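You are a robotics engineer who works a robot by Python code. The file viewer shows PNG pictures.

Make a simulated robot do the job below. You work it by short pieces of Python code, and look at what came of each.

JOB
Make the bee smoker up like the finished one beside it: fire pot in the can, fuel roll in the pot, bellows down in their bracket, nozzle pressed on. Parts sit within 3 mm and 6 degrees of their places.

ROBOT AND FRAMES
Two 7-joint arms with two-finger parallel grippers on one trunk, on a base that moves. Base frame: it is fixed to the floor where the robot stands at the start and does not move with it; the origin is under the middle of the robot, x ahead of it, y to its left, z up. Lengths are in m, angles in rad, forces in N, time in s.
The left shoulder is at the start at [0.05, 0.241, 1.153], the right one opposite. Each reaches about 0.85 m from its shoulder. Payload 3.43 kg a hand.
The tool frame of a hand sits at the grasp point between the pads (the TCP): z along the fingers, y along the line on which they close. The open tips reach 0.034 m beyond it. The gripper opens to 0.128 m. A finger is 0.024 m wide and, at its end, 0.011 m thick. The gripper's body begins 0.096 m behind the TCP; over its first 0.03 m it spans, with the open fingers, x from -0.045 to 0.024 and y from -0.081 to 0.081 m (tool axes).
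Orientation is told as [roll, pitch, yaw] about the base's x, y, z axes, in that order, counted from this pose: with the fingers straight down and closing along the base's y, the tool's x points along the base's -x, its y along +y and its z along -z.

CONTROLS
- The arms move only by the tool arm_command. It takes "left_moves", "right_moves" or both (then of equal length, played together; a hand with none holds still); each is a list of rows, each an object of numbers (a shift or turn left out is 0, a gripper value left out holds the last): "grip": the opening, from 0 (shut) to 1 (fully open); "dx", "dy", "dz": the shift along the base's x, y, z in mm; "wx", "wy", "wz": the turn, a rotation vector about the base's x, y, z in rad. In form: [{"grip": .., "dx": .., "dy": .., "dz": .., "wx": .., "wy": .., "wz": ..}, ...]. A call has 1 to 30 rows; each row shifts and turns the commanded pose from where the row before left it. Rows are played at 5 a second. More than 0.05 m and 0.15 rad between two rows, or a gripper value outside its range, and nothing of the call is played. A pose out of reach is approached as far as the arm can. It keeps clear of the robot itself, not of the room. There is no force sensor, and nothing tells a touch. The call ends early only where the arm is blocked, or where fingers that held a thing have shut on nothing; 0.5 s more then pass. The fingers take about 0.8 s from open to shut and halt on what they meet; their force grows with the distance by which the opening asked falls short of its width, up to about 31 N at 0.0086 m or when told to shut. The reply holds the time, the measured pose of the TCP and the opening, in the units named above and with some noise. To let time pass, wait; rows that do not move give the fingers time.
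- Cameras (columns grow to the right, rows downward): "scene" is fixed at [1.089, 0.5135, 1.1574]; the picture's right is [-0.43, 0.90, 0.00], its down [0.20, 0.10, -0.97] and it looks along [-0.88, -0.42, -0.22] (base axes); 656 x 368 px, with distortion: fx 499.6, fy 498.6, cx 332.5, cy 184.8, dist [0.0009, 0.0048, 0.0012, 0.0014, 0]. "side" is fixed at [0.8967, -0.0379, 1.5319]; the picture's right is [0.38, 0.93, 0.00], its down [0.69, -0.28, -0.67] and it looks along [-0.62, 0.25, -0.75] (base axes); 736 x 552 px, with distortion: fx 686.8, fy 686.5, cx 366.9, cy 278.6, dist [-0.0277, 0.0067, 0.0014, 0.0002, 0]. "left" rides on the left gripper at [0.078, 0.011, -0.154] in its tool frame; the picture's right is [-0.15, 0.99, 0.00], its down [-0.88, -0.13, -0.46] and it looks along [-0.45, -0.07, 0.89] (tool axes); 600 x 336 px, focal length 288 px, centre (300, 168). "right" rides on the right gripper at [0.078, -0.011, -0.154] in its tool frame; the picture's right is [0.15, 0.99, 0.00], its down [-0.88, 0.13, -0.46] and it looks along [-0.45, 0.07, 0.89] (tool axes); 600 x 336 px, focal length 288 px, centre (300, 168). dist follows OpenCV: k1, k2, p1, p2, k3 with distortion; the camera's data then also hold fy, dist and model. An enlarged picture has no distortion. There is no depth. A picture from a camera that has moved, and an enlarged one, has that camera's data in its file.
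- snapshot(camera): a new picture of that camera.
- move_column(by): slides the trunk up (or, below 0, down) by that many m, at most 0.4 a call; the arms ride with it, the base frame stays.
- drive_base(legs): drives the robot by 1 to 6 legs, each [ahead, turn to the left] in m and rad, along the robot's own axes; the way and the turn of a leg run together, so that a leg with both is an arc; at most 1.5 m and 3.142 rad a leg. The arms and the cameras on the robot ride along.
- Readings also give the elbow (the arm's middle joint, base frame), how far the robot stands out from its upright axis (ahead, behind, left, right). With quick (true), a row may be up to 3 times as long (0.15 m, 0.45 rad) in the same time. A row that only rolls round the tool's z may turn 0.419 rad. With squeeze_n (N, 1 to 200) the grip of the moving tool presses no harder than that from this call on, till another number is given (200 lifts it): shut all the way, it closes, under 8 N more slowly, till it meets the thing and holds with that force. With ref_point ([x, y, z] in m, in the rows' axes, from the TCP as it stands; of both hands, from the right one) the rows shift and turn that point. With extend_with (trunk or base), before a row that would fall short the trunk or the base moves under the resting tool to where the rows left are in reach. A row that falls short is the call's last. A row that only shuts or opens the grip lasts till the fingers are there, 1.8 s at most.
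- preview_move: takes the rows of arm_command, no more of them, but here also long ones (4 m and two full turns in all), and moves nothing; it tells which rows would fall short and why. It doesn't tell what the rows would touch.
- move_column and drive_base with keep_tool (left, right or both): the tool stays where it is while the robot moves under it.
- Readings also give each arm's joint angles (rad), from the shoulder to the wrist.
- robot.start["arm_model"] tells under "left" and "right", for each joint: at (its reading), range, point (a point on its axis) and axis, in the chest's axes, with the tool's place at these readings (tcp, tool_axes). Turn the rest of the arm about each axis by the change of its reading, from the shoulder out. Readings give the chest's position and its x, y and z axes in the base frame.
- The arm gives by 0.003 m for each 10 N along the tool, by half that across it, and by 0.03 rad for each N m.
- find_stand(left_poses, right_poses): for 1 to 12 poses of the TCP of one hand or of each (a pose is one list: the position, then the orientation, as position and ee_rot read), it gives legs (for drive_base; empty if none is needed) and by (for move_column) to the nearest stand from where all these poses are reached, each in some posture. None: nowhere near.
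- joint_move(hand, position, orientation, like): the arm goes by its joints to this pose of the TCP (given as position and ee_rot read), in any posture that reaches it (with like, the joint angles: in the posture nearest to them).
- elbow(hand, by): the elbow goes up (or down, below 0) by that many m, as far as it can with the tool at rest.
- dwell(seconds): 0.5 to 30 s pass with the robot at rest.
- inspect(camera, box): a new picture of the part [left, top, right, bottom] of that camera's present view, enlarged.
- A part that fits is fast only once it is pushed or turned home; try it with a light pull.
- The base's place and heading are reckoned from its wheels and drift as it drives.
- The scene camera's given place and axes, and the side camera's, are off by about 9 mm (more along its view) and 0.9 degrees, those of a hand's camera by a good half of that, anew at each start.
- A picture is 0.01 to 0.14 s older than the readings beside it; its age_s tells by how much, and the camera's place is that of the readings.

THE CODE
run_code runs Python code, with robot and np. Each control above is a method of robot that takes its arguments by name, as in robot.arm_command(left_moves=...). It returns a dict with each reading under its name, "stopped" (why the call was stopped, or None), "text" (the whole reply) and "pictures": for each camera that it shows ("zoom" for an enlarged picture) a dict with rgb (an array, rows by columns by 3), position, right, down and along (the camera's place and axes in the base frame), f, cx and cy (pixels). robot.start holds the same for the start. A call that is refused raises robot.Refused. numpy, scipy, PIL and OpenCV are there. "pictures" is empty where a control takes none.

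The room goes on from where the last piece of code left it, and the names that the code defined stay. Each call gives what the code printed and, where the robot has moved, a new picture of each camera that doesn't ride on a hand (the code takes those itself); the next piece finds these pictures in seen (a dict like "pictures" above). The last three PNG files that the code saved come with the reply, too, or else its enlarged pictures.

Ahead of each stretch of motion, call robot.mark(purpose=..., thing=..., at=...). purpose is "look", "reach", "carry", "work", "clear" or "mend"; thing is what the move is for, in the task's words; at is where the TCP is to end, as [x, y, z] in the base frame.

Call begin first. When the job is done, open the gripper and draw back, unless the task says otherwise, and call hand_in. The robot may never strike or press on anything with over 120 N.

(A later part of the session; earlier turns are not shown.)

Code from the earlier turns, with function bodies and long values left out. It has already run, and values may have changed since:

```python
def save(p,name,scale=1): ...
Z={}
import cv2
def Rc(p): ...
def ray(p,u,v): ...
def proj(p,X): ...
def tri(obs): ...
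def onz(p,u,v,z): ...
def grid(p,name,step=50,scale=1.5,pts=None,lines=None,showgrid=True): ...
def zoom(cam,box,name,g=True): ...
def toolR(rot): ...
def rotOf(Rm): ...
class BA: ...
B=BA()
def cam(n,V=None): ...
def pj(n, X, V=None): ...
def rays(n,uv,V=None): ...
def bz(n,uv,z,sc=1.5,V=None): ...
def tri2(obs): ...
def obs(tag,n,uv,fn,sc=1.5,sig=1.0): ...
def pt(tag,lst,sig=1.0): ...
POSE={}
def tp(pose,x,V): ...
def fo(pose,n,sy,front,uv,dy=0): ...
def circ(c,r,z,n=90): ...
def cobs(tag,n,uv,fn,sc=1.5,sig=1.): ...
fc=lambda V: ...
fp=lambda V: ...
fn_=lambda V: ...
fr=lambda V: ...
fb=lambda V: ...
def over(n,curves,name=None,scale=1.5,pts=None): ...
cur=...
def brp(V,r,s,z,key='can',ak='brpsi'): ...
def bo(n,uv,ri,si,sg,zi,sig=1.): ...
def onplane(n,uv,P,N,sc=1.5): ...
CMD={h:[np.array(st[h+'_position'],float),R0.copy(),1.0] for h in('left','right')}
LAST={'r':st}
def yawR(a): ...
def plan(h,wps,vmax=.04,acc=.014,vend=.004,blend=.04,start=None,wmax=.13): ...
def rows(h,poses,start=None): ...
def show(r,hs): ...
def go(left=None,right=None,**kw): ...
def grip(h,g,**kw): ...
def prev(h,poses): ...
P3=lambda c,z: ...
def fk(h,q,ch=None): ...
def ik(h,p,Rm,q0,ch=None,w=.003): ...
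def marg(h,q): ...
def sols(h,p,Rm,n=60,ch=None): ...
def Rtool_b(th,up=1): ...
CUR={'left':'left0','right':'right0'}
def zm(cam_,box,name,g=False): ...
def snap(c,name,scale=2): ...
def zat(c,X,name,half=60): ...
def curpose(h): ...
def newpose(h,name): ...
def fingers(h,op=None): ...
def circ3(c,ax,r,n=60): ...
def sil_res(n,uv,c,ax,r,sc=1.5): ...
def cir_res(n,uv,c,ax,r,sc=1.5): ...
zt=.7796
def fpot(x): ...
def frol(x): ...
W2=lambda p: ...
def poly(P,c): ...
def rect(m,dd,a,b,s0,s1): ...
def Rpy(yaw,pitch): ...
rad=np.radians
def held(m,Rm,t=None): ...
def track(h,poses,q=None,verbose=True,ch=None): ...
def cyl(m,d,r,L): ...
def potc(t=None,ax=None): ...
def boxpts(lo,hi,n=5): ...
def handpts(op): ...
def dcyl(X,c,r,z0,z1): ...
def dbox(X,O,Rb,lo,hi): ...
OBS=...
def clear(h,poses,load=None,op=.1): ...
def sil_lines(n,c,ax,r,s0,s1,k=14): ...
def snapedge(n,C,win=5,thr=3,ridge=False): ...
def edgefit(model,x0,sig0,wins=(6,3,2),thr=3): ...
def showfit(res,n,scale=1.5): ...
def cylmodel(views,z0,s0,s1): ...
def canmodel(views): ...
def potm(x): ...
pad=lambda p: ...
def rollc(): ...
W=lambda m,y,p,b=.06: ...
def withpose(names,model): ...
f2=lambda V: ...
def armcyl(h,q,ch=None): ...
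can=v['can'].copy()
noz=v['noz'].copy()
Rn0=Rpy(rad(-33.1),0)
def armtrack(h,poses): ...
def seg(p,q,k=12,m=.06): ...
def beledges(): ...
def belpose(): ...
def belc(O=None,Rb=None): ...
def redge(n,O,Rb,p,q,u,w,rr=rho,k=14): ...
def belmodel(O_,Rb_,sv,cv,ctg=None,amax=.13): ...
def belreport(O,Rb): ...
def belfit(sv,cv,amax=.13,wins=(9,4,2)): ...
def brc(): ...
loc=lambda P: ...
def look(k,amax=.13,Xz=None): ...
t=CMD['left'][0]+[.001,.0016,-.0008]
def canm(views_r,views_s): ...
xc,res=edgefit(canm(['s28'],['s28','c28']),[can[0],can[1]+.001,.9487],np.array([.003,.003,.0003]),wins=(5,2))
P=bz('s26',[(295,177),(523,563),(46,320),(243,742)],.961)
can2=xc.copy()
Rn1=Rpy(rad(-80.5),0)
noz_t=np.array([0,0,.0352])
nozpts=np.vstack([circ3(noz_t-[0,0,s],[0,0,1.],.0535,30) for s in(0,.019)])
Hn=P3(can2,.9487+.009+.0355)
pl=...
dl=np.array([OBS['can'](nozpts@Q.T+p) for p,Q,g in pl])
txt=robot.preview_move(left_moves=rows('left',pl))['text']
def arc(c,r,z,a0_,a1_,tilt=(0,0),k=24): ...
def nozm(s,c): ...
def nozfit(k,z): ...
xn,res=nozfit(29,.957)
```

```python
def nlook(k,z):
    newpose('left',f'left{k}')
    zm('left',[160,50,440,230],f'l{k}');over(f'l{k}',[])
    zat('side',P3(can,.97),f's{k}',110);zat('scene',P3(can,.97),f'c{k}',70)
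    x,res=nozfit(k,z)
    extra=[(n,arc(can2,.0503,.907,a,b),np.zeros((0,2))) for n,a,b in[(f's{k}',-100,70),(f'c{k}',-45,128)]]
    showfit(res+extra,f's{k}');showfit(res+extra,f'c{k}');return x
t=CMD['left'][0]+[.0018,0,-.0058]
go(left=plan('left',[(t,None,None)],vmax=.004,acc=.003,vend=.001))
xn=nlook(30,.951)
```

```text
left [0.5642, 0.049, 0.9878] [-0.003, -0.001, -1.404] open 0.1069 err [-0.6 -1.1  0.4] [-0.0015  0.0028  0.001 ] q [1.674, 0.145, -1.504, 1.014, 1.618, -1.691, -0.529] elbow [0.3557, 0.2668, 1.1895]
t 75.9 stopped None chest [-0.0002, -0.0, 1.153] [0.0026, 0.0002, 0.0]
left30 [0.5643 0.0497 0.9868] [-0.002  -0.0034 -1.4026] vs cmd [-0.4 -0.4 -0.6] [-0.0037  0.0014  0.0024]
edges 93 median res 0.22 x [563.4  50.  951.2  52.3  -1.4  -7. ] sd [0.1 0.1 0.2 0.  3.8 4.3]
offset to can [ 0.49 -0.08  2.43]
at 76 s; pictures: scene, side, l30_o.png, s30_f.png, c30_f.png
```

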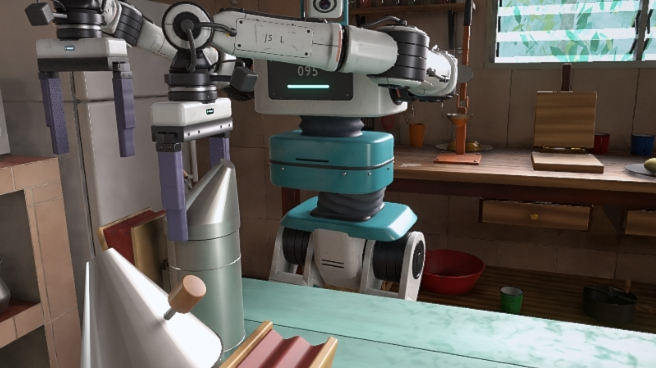

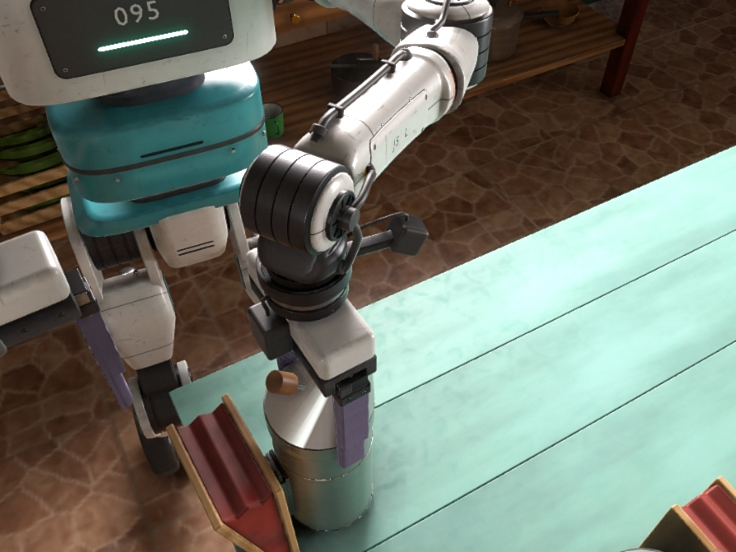

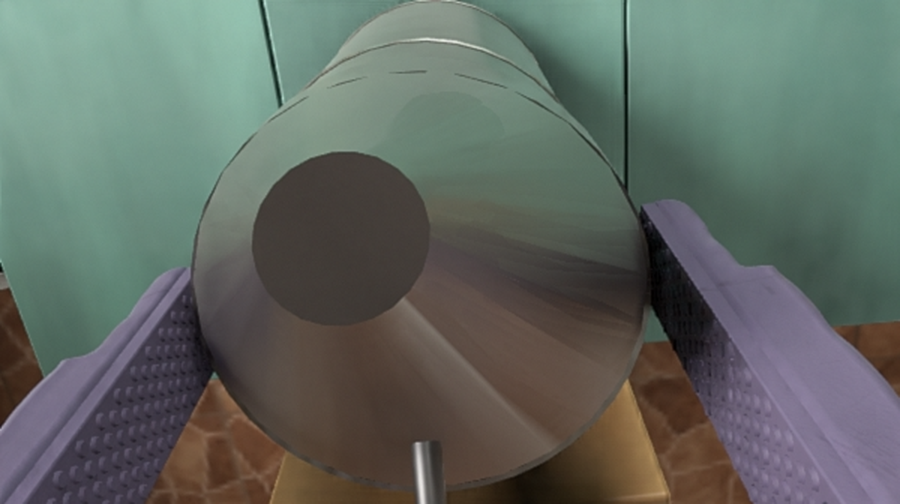

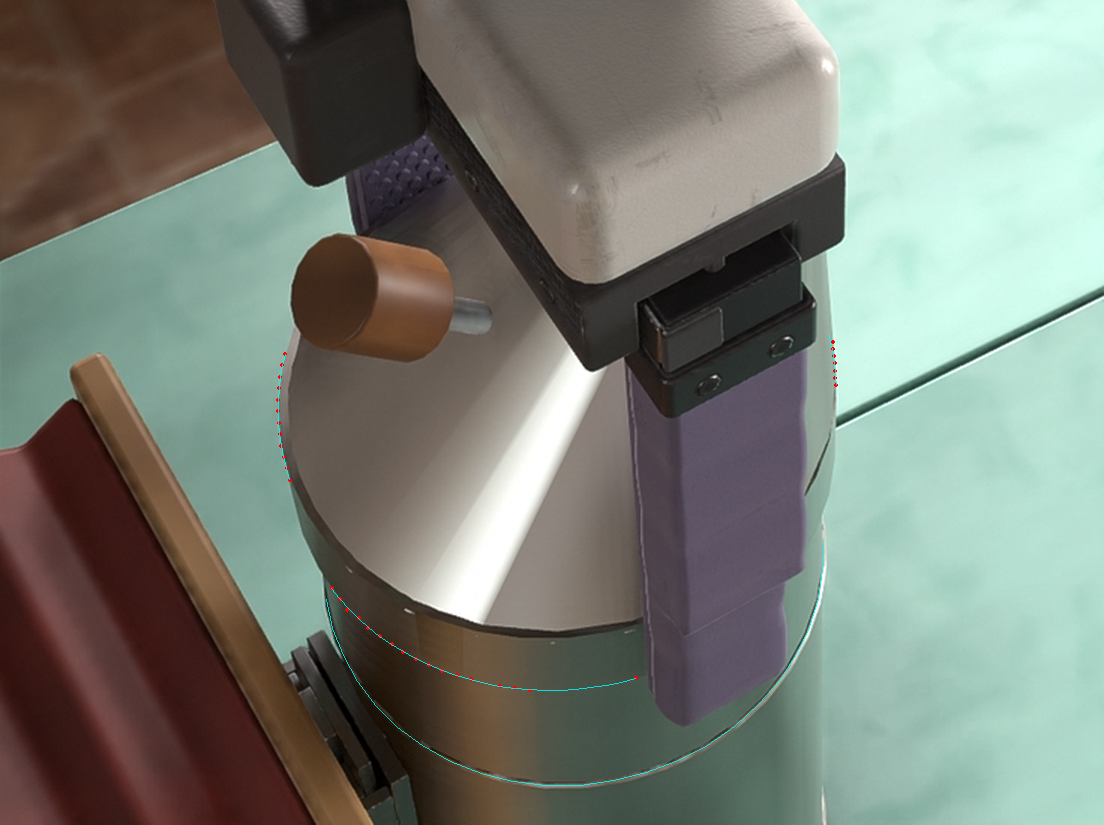

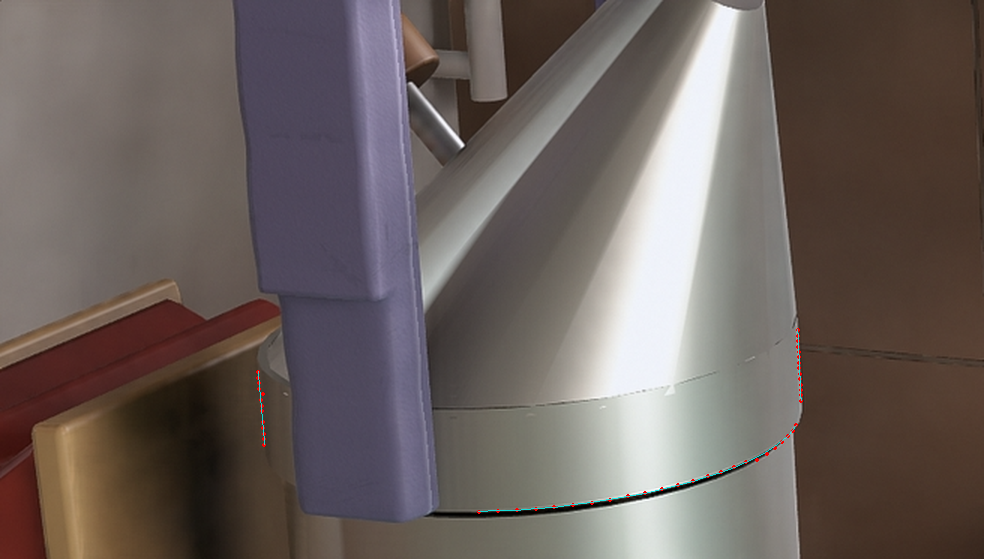

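```python
robot.mark(purpose='work',thing='nozzle',at=[float(x) for x in P3(can2,.967)])
t=CMD['left'][0]+[-.0003,0,-.008]
go(left=plan('left',[(t,None,None)],vmax=.003,acc=.003,vend=.002))
xn=nlook(31,.9512+LAST['r']['left_position'][2]-.9878)
```

```text
left [0.5637, 0.0497, 0.9805] [-0.003, 0.0, -1.404] open 0.1069 err [-0.8 -0.4  1.1] [-0.0005  0.003   0.001 ] q [1.674, 0.145, -1.538, 1.016, 1.635, -1.665, -0.529] elbow [0.3598, 0.2686, 1.1862]
t 76.9 stopped None chest [-0.0004, 0.0001, 1.1532] [0.0026, 0.0002, 0.0]
left31 [0.5632 0.0488 0.9779] [-0.0021 -0.001  -1.4027] vs cmd [-1.2 -1.3 -1.5] [-0.0013  0.0019  0.0023]
edges 77 median res 0.17 x [563.8  49.7 943.   52.3  -2.   -1.8] sd [0.1 0.1 0.2 0.1 5.1 4.1]
offset to can [ 0.89 -0.4  -5.77]
at 77 s; pictures: scene, side, l31_o.png, s31_f.png, c31_f.png
```

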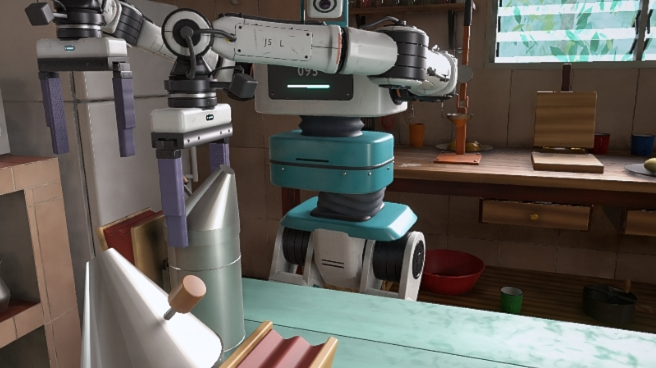

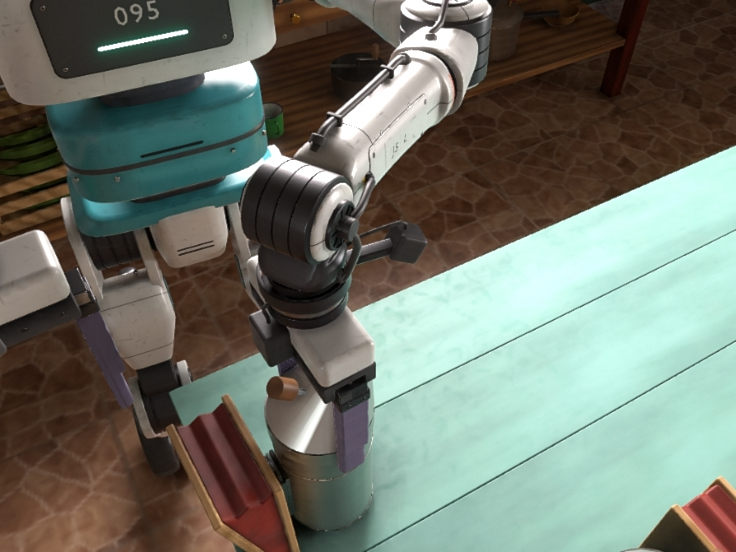

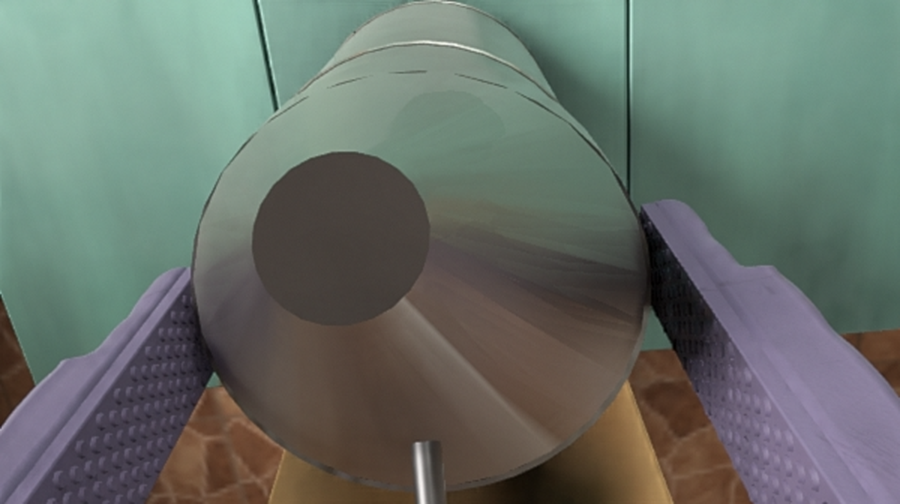

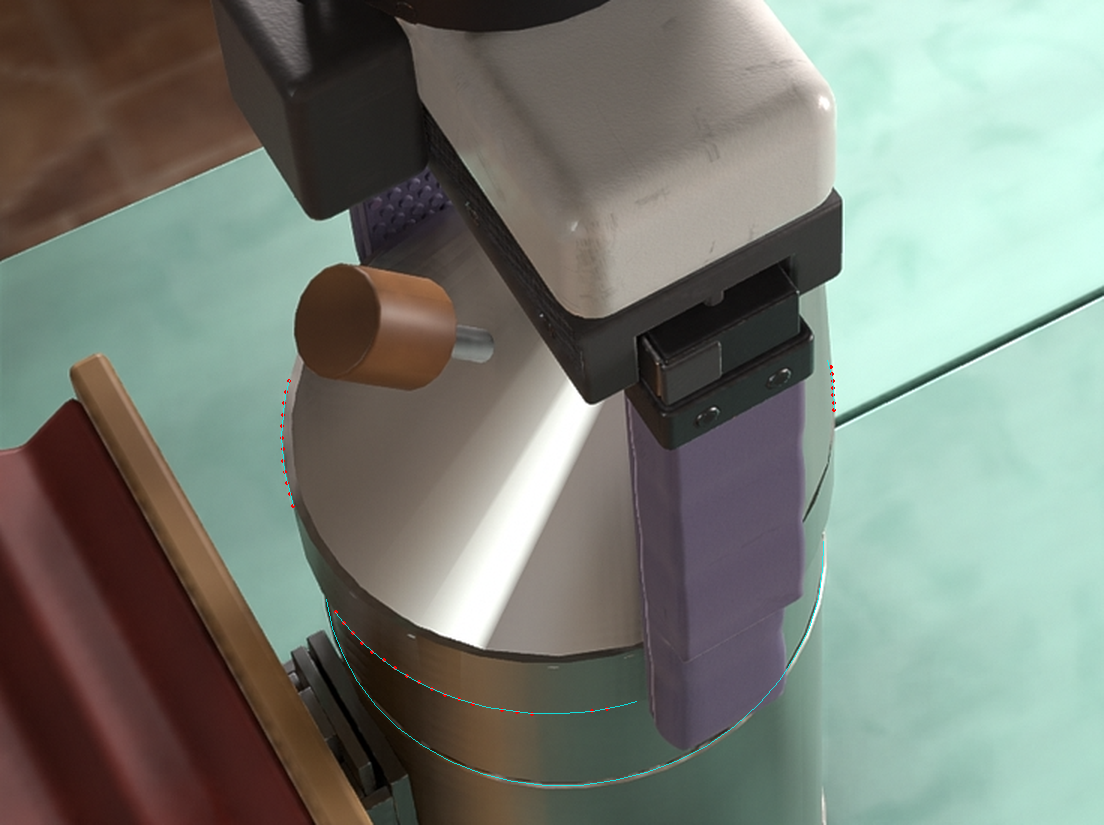

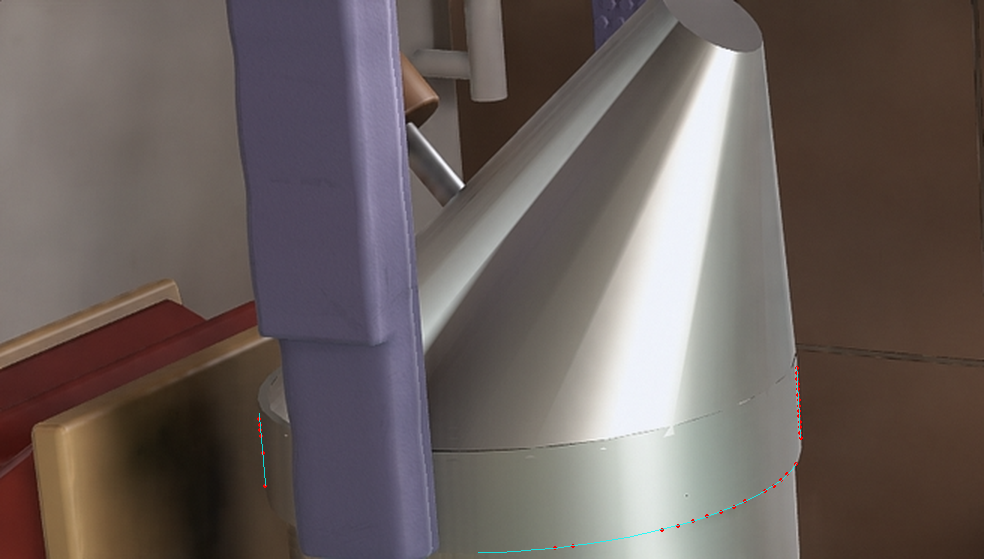

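```python
def nlook(k,z):
    newpose('left',f'left{k}')
    zm('left',[160,50,440,230],f'l{k}');over(f'l{k}',[])
    zat('side',P3(can,.95),f's{k}',110);zat('scene',P3(can,.945),f'c{k}',70)
    x,res=nozfit(k,z)
    extra=[(n,arc(can2,.0503,.907,a,b),np.zeros((0,2))) for n,a,b in[(f's{k}',-100,70),(f'c{k}',-45,128)]]
    showfit(res+extra,f's{k}');showfit(res+extra,f'c{k}');return x
t=CMD['left'][0]+[-.0006,.0002,-.0195]
go(left=plan('left',[(t,None,None)],vmax=.003,acc=.003,vend=.0015))
xn=nlook(32,.9512+LAST['r']['left_position'][2]-.988)
```

```text
left [0.5625, 0.0504, 0.9676] [-0.001, -0.001, -1.404] open 0.1069 err [-1.4  0.1  7.7] [-0.0012  0.0008  0.001 ] q [1.651, 0.152, -1.541, 1.03, 1.62, -1.648, -0.522] elbow [0.3565, 0.2682, 1.1797]
t 78.6 stopped None chest [-0.0011, 0.0002, 1.1547] [0.0026, 0.0002, 0.0]
left32 [0.5615 0.049  0.9667] [-0.0002 -0.001  -1.4028] vs cmd [-2.3 -1.3  6.8] [-0.001   0.      0.0022]
edges 84 median res 0.09 x [563.   50.1 931.   52.3  -1.3  -2.5] sd [0.1 0.1 0.2 0.  4.3 4.2]
offset to can [  0.03  -0.05 -17.74]
at 79 s; pictures: scene, side, l32_o.png, s32_f.png, c32_f.png
```

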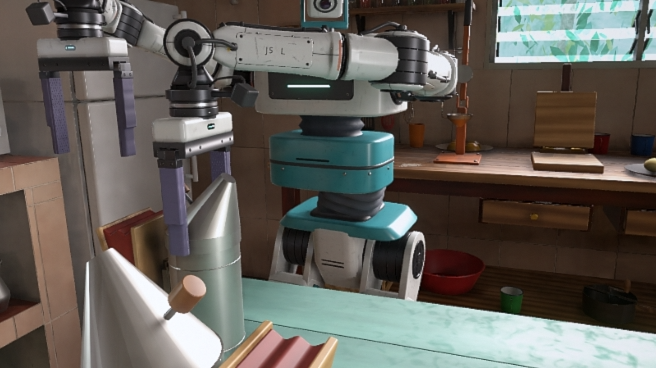

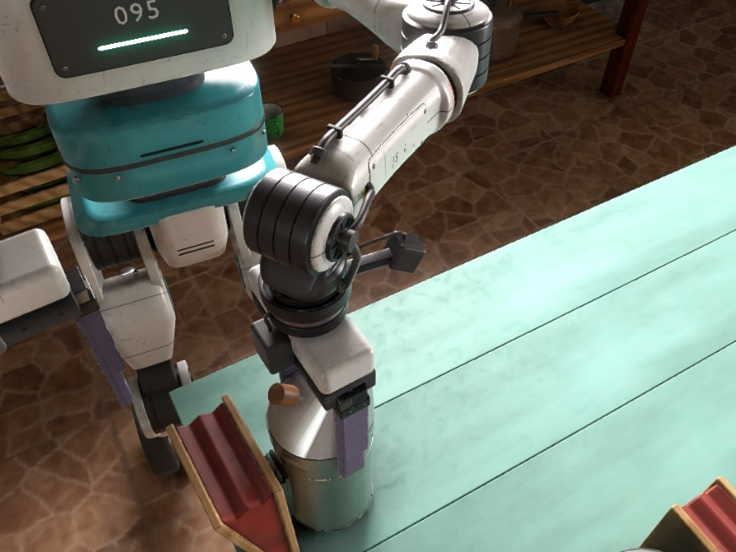

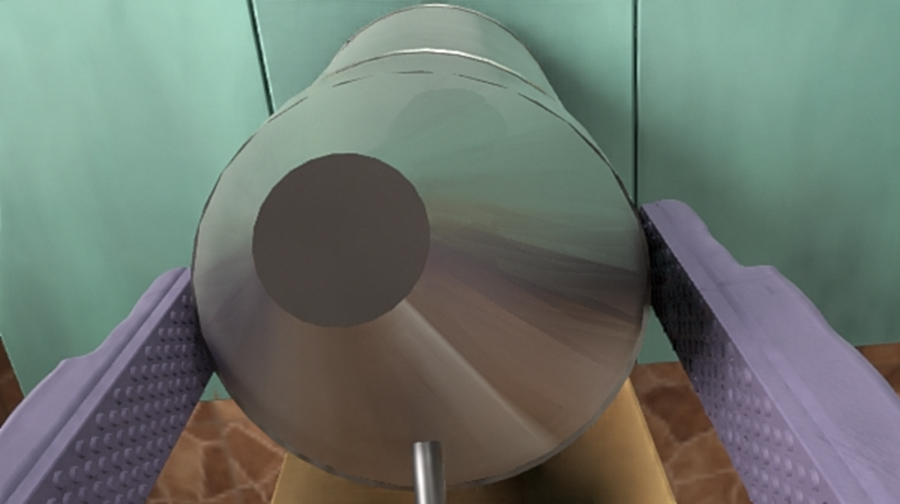

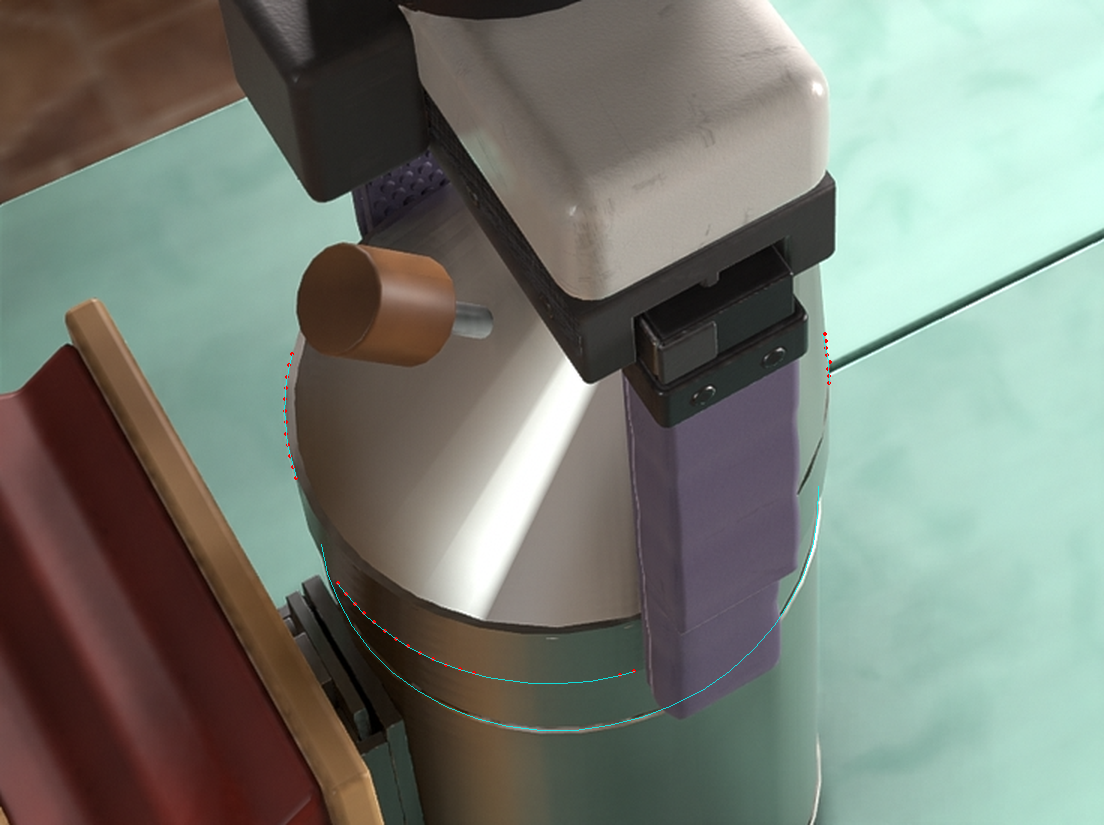

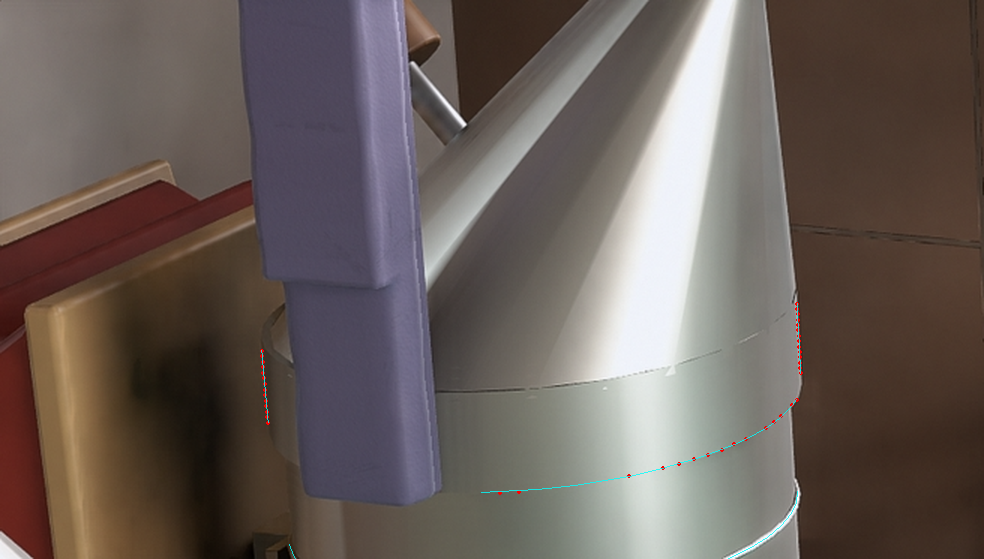

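```python
t=CMD['left'][0]+[-.0005,0,.0068]
go(left=plan('left',[(t,None,None)],vmax=.004,acc=.004,vend=.002))
go(left=[CMD['left']]+plan('left',[(t+[0,0,.0035],None,None)],vmax=.002,acc=.002,vend=.001),squeeze_n=1.5)
xn=nlook(33,.932)
```

```text
left [0.5628, 0.05, 0.9677] [-0.002, 0.002, -1.404] open 0.1069 err [-0.6 -0.3  1. ] [0.0016 0.0023 0.001 ] q [1.651, 0.15, -1.539, 1.03, 1.618, -1.651, -0.52] elbow [0.3565, 0.2682, 1.1797]
t 79.5 stopped None chest [-0.0013, 0.001, 1.1544] [0.0026, 0.0002, 0.0]
left [0.5626, 0.05, 0.97] [-0.002, 0.0, -1.406] open 0.1075 err [-0.8 -0.3 -0.2] [-0.0003  0.002  -0.001 ] q [1.655, 0.15, -1.536, 1.03, 1.62, -1.655, -0.522] elbow [0.3577, 0.2653, 1.1803]
t 80.6 stopped None chest [-0.0011, 0.0009, 1.1546] [0.0026, 0.0002, 0.0]
left33 [0.562  0.049  0.9689] [-0.0022  0.0006 -1.4039] vs cmd [-1.4 -1.3 -1.3] [0.0003 0.0023 0.0011]
edges 86 median res 0.13 x [563.2  50.  931.1  52.3  -3.9  -1.5] sd [0.1 0.1 0.2 0.  5.  3.5]
offset to can [  0.23  -0.12 -17.68]
at 81 s; pictures: scene, side, l33_o.png, s33_f.png, c33_f.png
```

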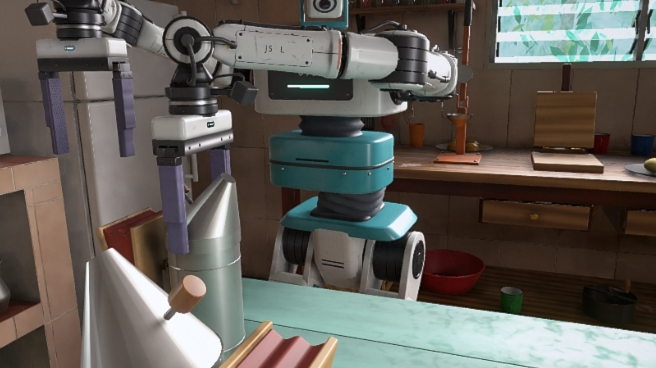

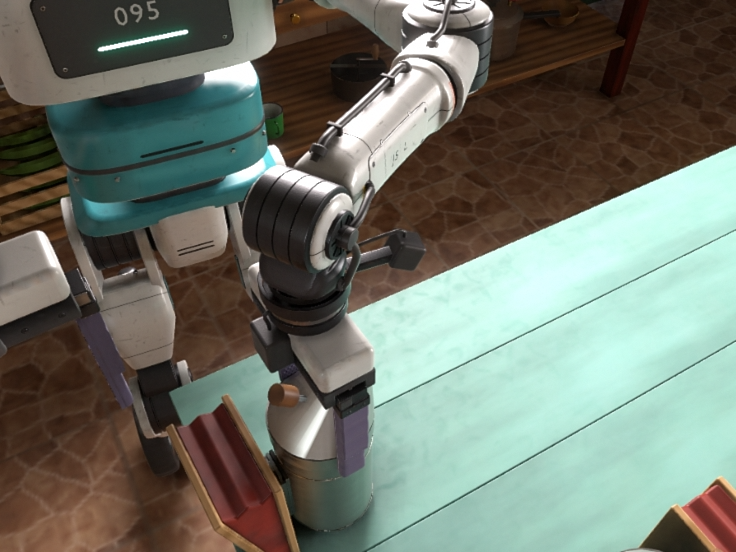

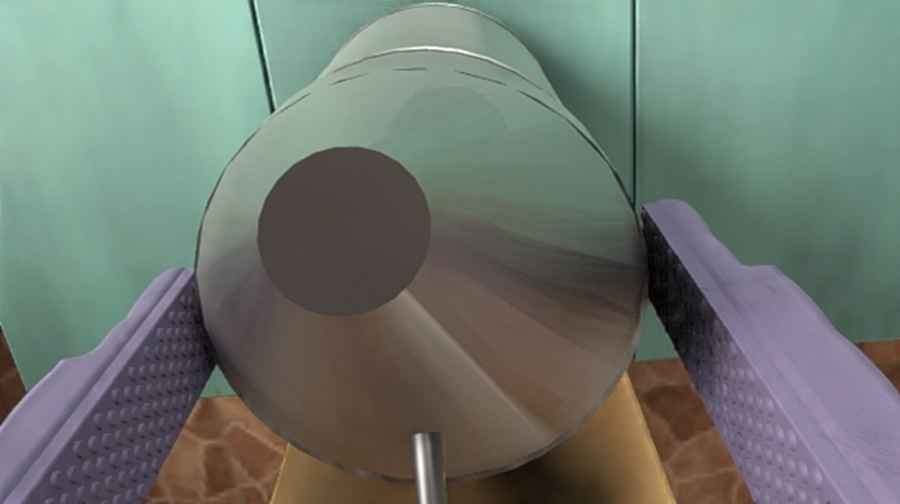

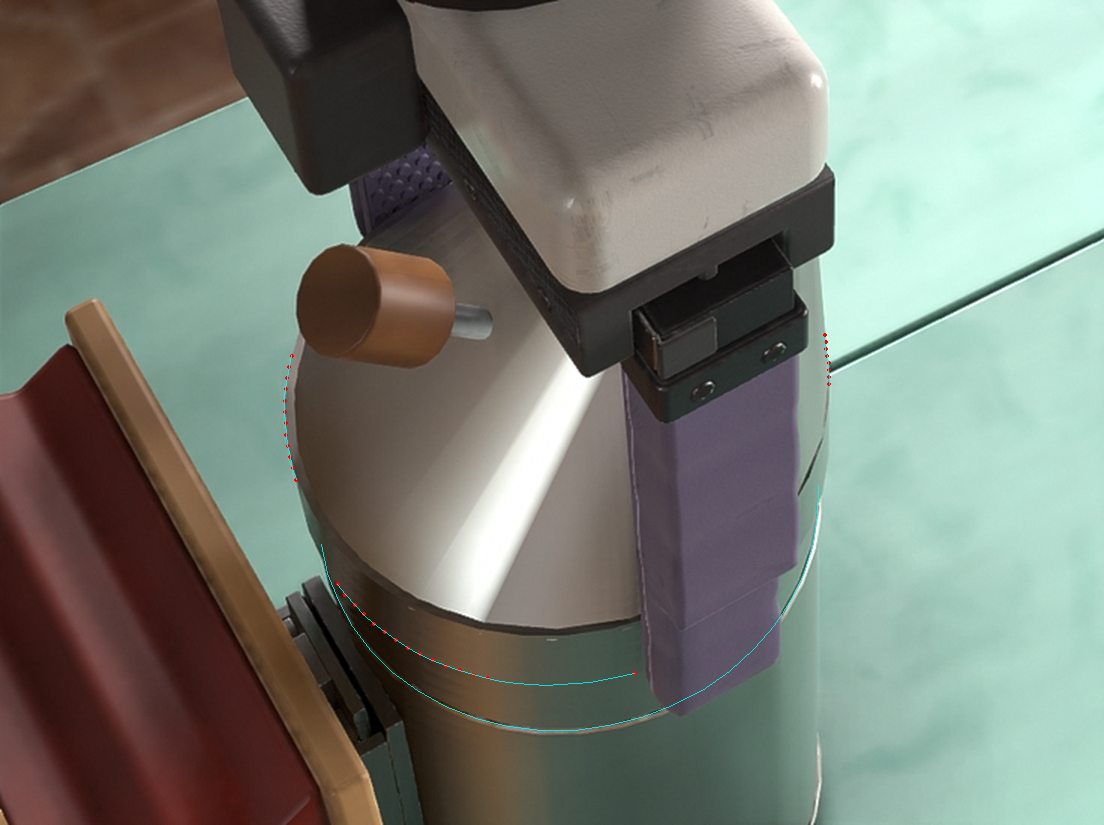

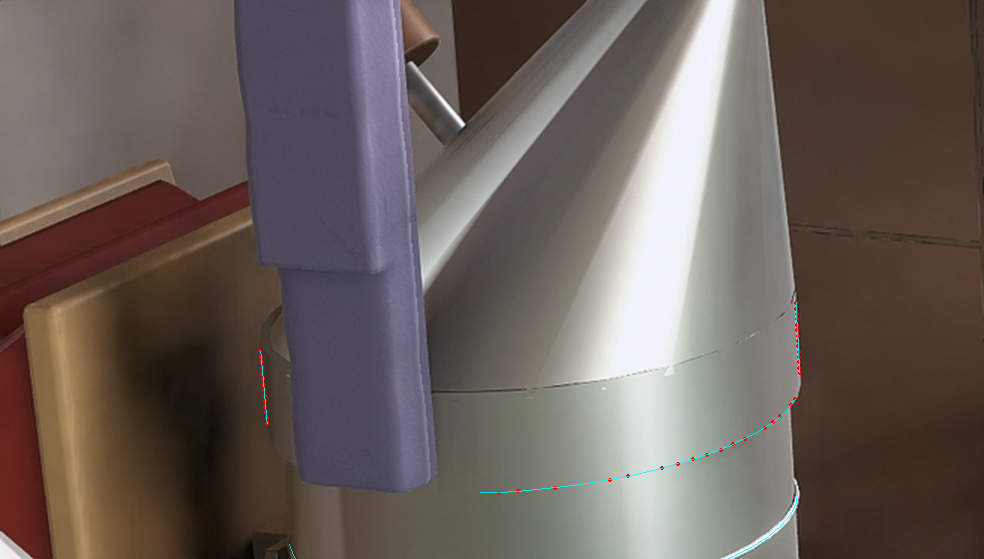

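```python
go(left=[CMD['left']]+plan('left',[(CMD['left'][0]+[0,0,.003],None,None)],vmax=.002,acc=.002,vend=.001),squeeze_n=3.5)
xn=nlook(34,.932)
```

```text
left [0.5633, 0.0483, 0.9723] [-0.002, 0.0, -1.406] open 0.1075 err [-0.1 -2.  -0.9] [-0.0003  0.002  -0.001 ] q [1.658, 0.148, -1.534, 1.028, 1.62, -1.66, -0.52] elbow [0.3566, 0.2643, 1.18]
t 81.8 stopped None chest [-0.0011, 0.0009, 1.1546] [0.0026, 0.0002, 0.0]
left34 [0.5623 0.0472 0.9709] [-0.0014 -0.0008 -1.4043] vs cmd [-1.  -3.1 -2.3] [-0.0011  0.0012  0.0007]
edges 84 median res 0.2 x [562.9  49.9 931.   52.3  -1.5  -1. ] sd [0.1 0.1 0.2 0.  4.3 3.3]
offset to can [ -0.04  -0.16 -17.73]
at 82 s; pictures: scene, side, l34_o.png, s34_f.png, c34_f.png
```

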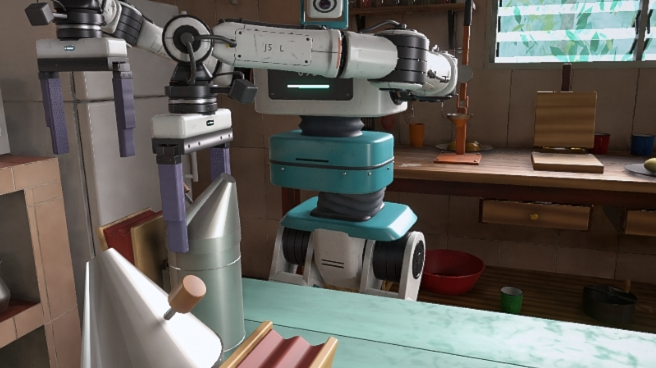

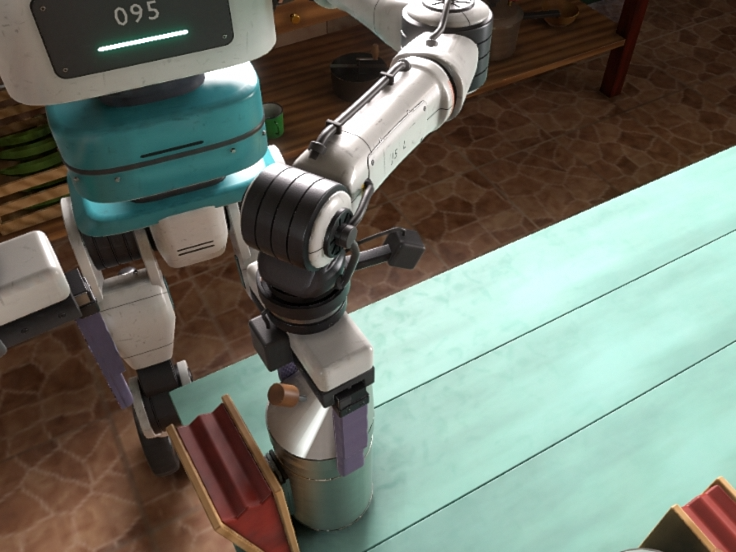

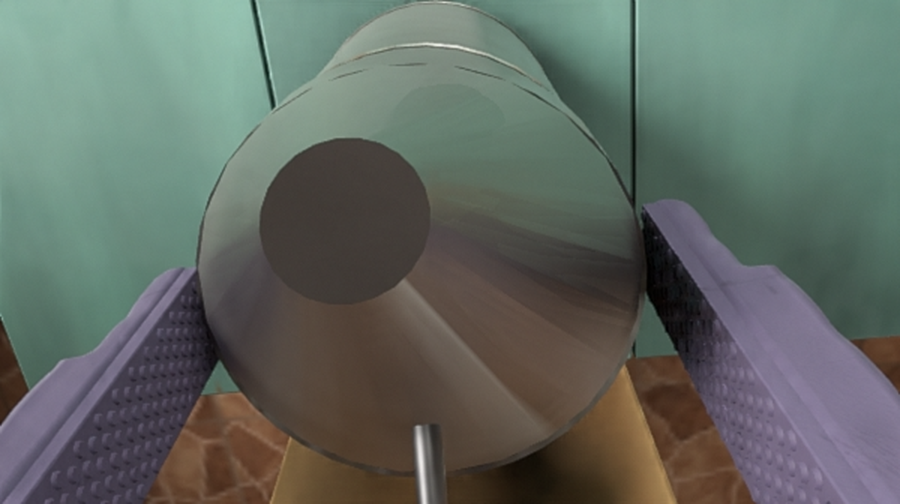

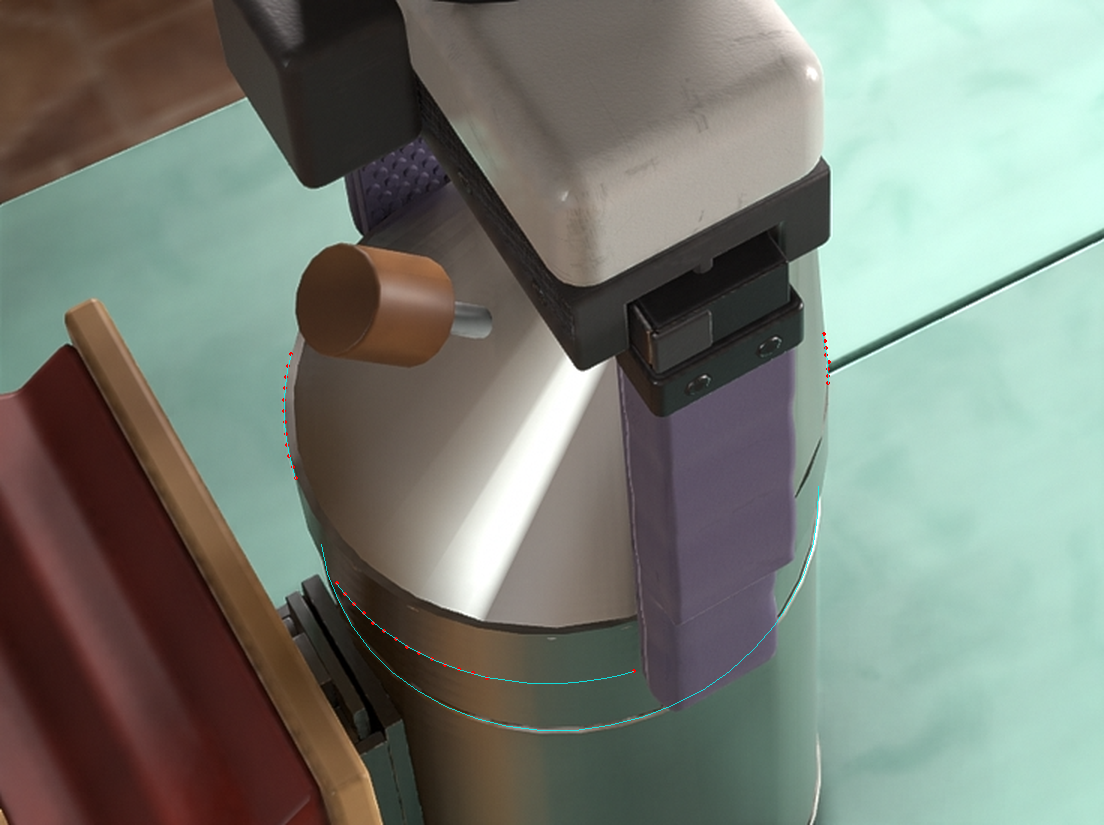

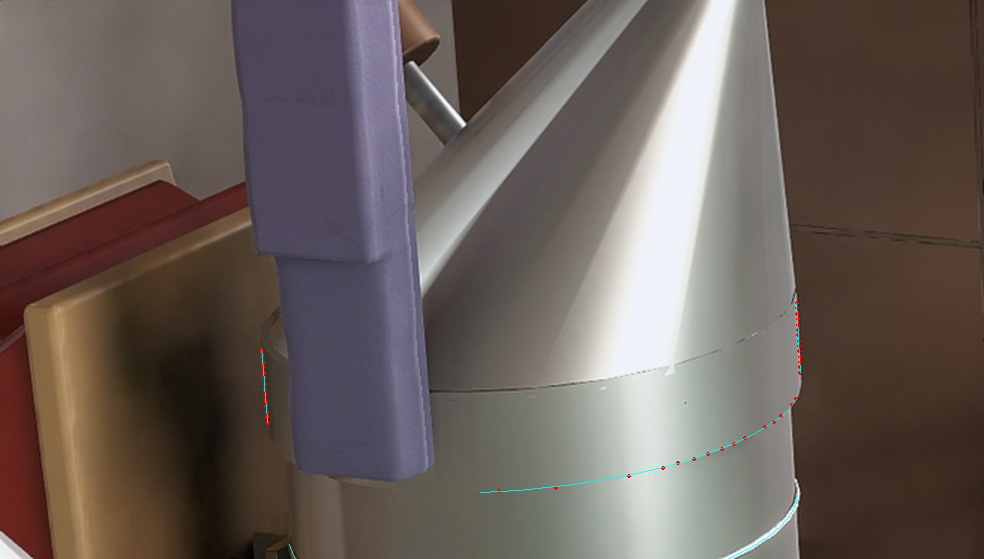

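```python
end=np.array([.52,.24,1.10])
robot.mark(purpose='clear',thing='nozzle',at=[float(x) for x in end])
grip('left',1.)
if LAST['r']['left_opening']>.122:
    pl=plan('left',[(CMD['left'][0]+[-.002,.012,.095],None,1.,.045),(end,None,1.)],acc=.008,vmax=.035)
    txt=robot.preview_move(left_moves=rows('left',pl))['text'];print(txt)
    if 'every row' in txt: go(left=pl,squeeze_n=200)
newpose('left','left35')
zat('side',P3(can,.95),'s35',110);zat('scene',P3(can,.945),'c35',70);xn,res=nozfit(35,.931)
zm('side',[160,320,420,552],'s36');over('s36',[])
zm('scene',[70,160,350,330],'c36');over('c36',[])
snap('left','l36')
```

```text
left [0.5634, 0.0489, 0.9741] [-0.002, 0.0, -1.406] open 0.1278 err [ 0.  -1.4  0.9] [-0.0003  0.002  -0.001 ] q [1.66, 0.148, -1.532, 1.026, 1.62, -1.66, -0.522] elbow [0.3566, 0.2643, 1.18]
t 82.5 stopped None chest [-0.0012, 0.0009, 1.1546] [0.0026, 0.0002, 0.0]
every row is in reach
left [0.5183, 0.2424, 1.1013] [-0.002, 0.0, -1.406] open 0.1278 err [-1.7  2.4  1.3] [-0.0003  0.002  -0.001 ] q [1.95, 0.656, -1.581, 1.335, 1.819, -1.854, -0.691] elbow [0.2897, 0.4144, 1.2503]
t 85.2 stopped None chest [-0.0013, 0.001, 1.1541] [0.0026, 0.0002, 0.0]
left35 [0.5174 0.2403 1.0993] [-0.0015 -0.0003 -1.4055] vs cmd [-2.6  0.3 -0.7] [-0.0006  0.0015 -0.0005]
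edges 76 median res 0.36 x [563.1  51.3 929.6  51.8   1.8  30.6] sd [0.1 0.1 0.3 0.1 5.4 6. ]
offset to can [  0.19   1.16 -19.11]
at 85 s; pictures: scene, side, s36_o.png, c36_o.png, l36.png
```

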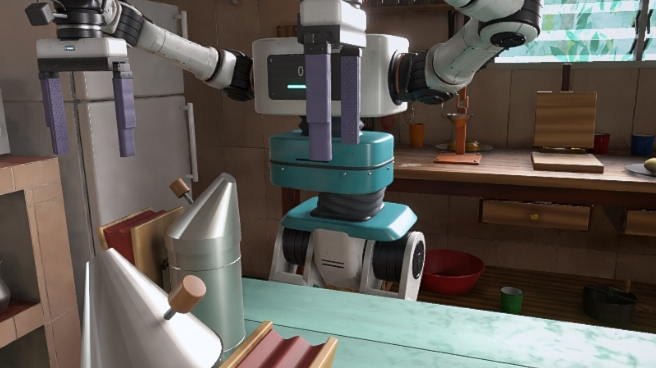

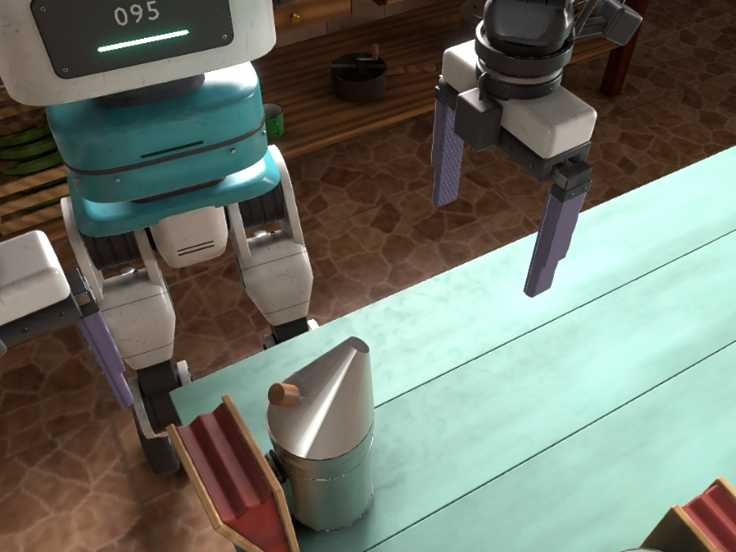

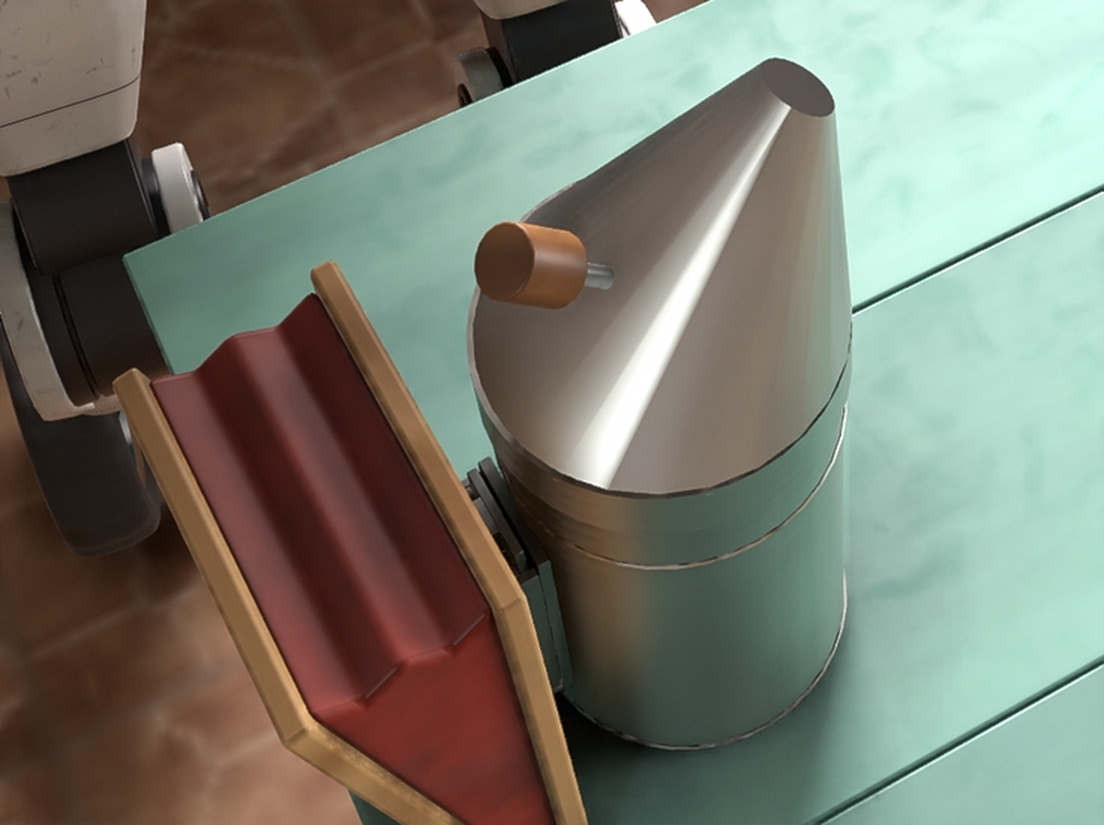

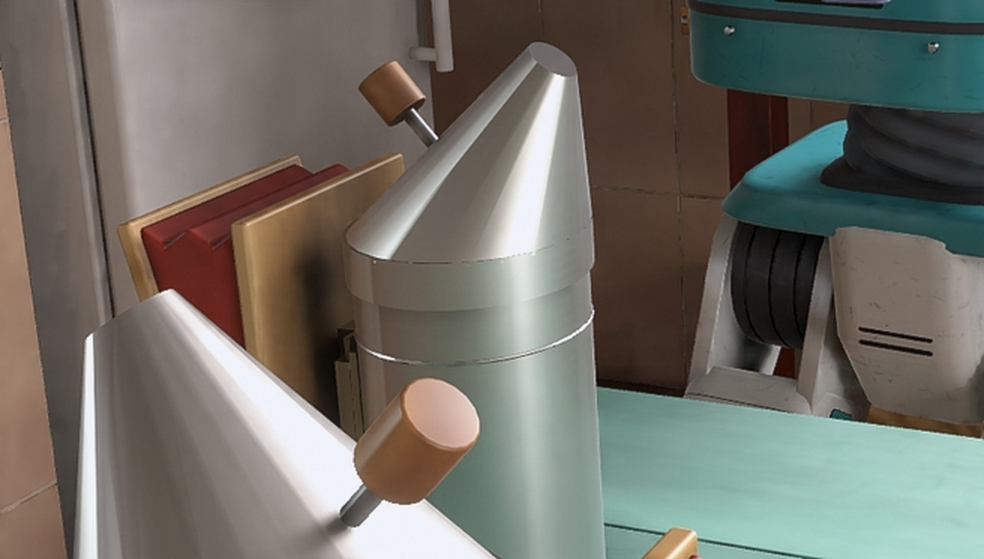

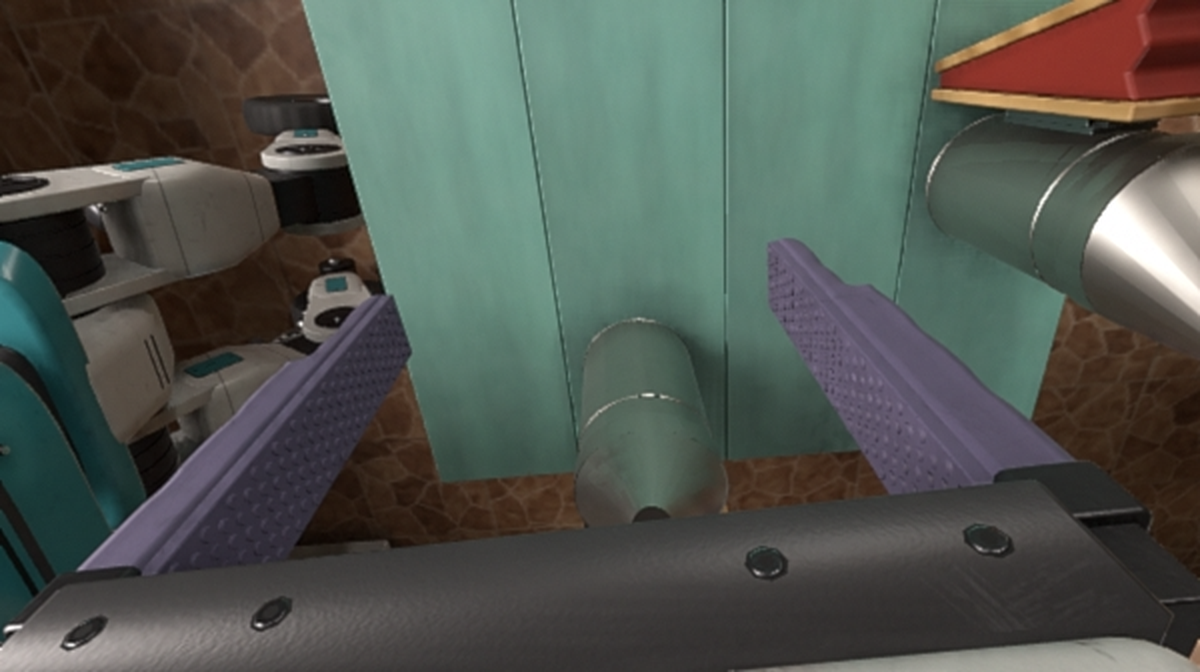

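```python
X,e=tri2([('s36',(798,87),1.5),('c36',(552,59),1.5)]);d=X[:2]-can2[:2]
print('spout',X,e,'heading',np.degrees(np.arctan2(d[1],d[0])).round(1),'r',np.linalg.norm(d).round(4),'collar bottom',(X[2]-(B.v['tip'][2]-zt)).round(4))
P=bz('c36',[(247,220)],.963);print('bellows corner',tri2([('s36',(525,598),1.5),('c36',(244,222),1.5)]))
for n in('s35','c35'): over(n,[arc(can2,.0523,.931,-110,130),arc(can2,.0523,.950,-130,130)])
zm('side',[600,460,736,552],'s_fin3');print('finished smoker picture change',np.abs(cv2.Canny(Z['s_fin3']['rgb'],60,120).astype(int)-cv2.Canny(Z['s_fin']['rgb'],60,120)).mean());save(Z['s_fin3'],'s_fin3.png')
```

```text
spout [0.5562 0.0945 1.0257] [0.1, 0.1] heading 98.6 r 0.0449 collar bottom 0.931
bellows corner (array([ 0.6307, -0.0082,  0.9636]), [0.0, 0.0])
finished smoker picture change 1.0715291501976285
at 85 s; pictures: s35_o.png, c35_o.png, s_fin3.png
```

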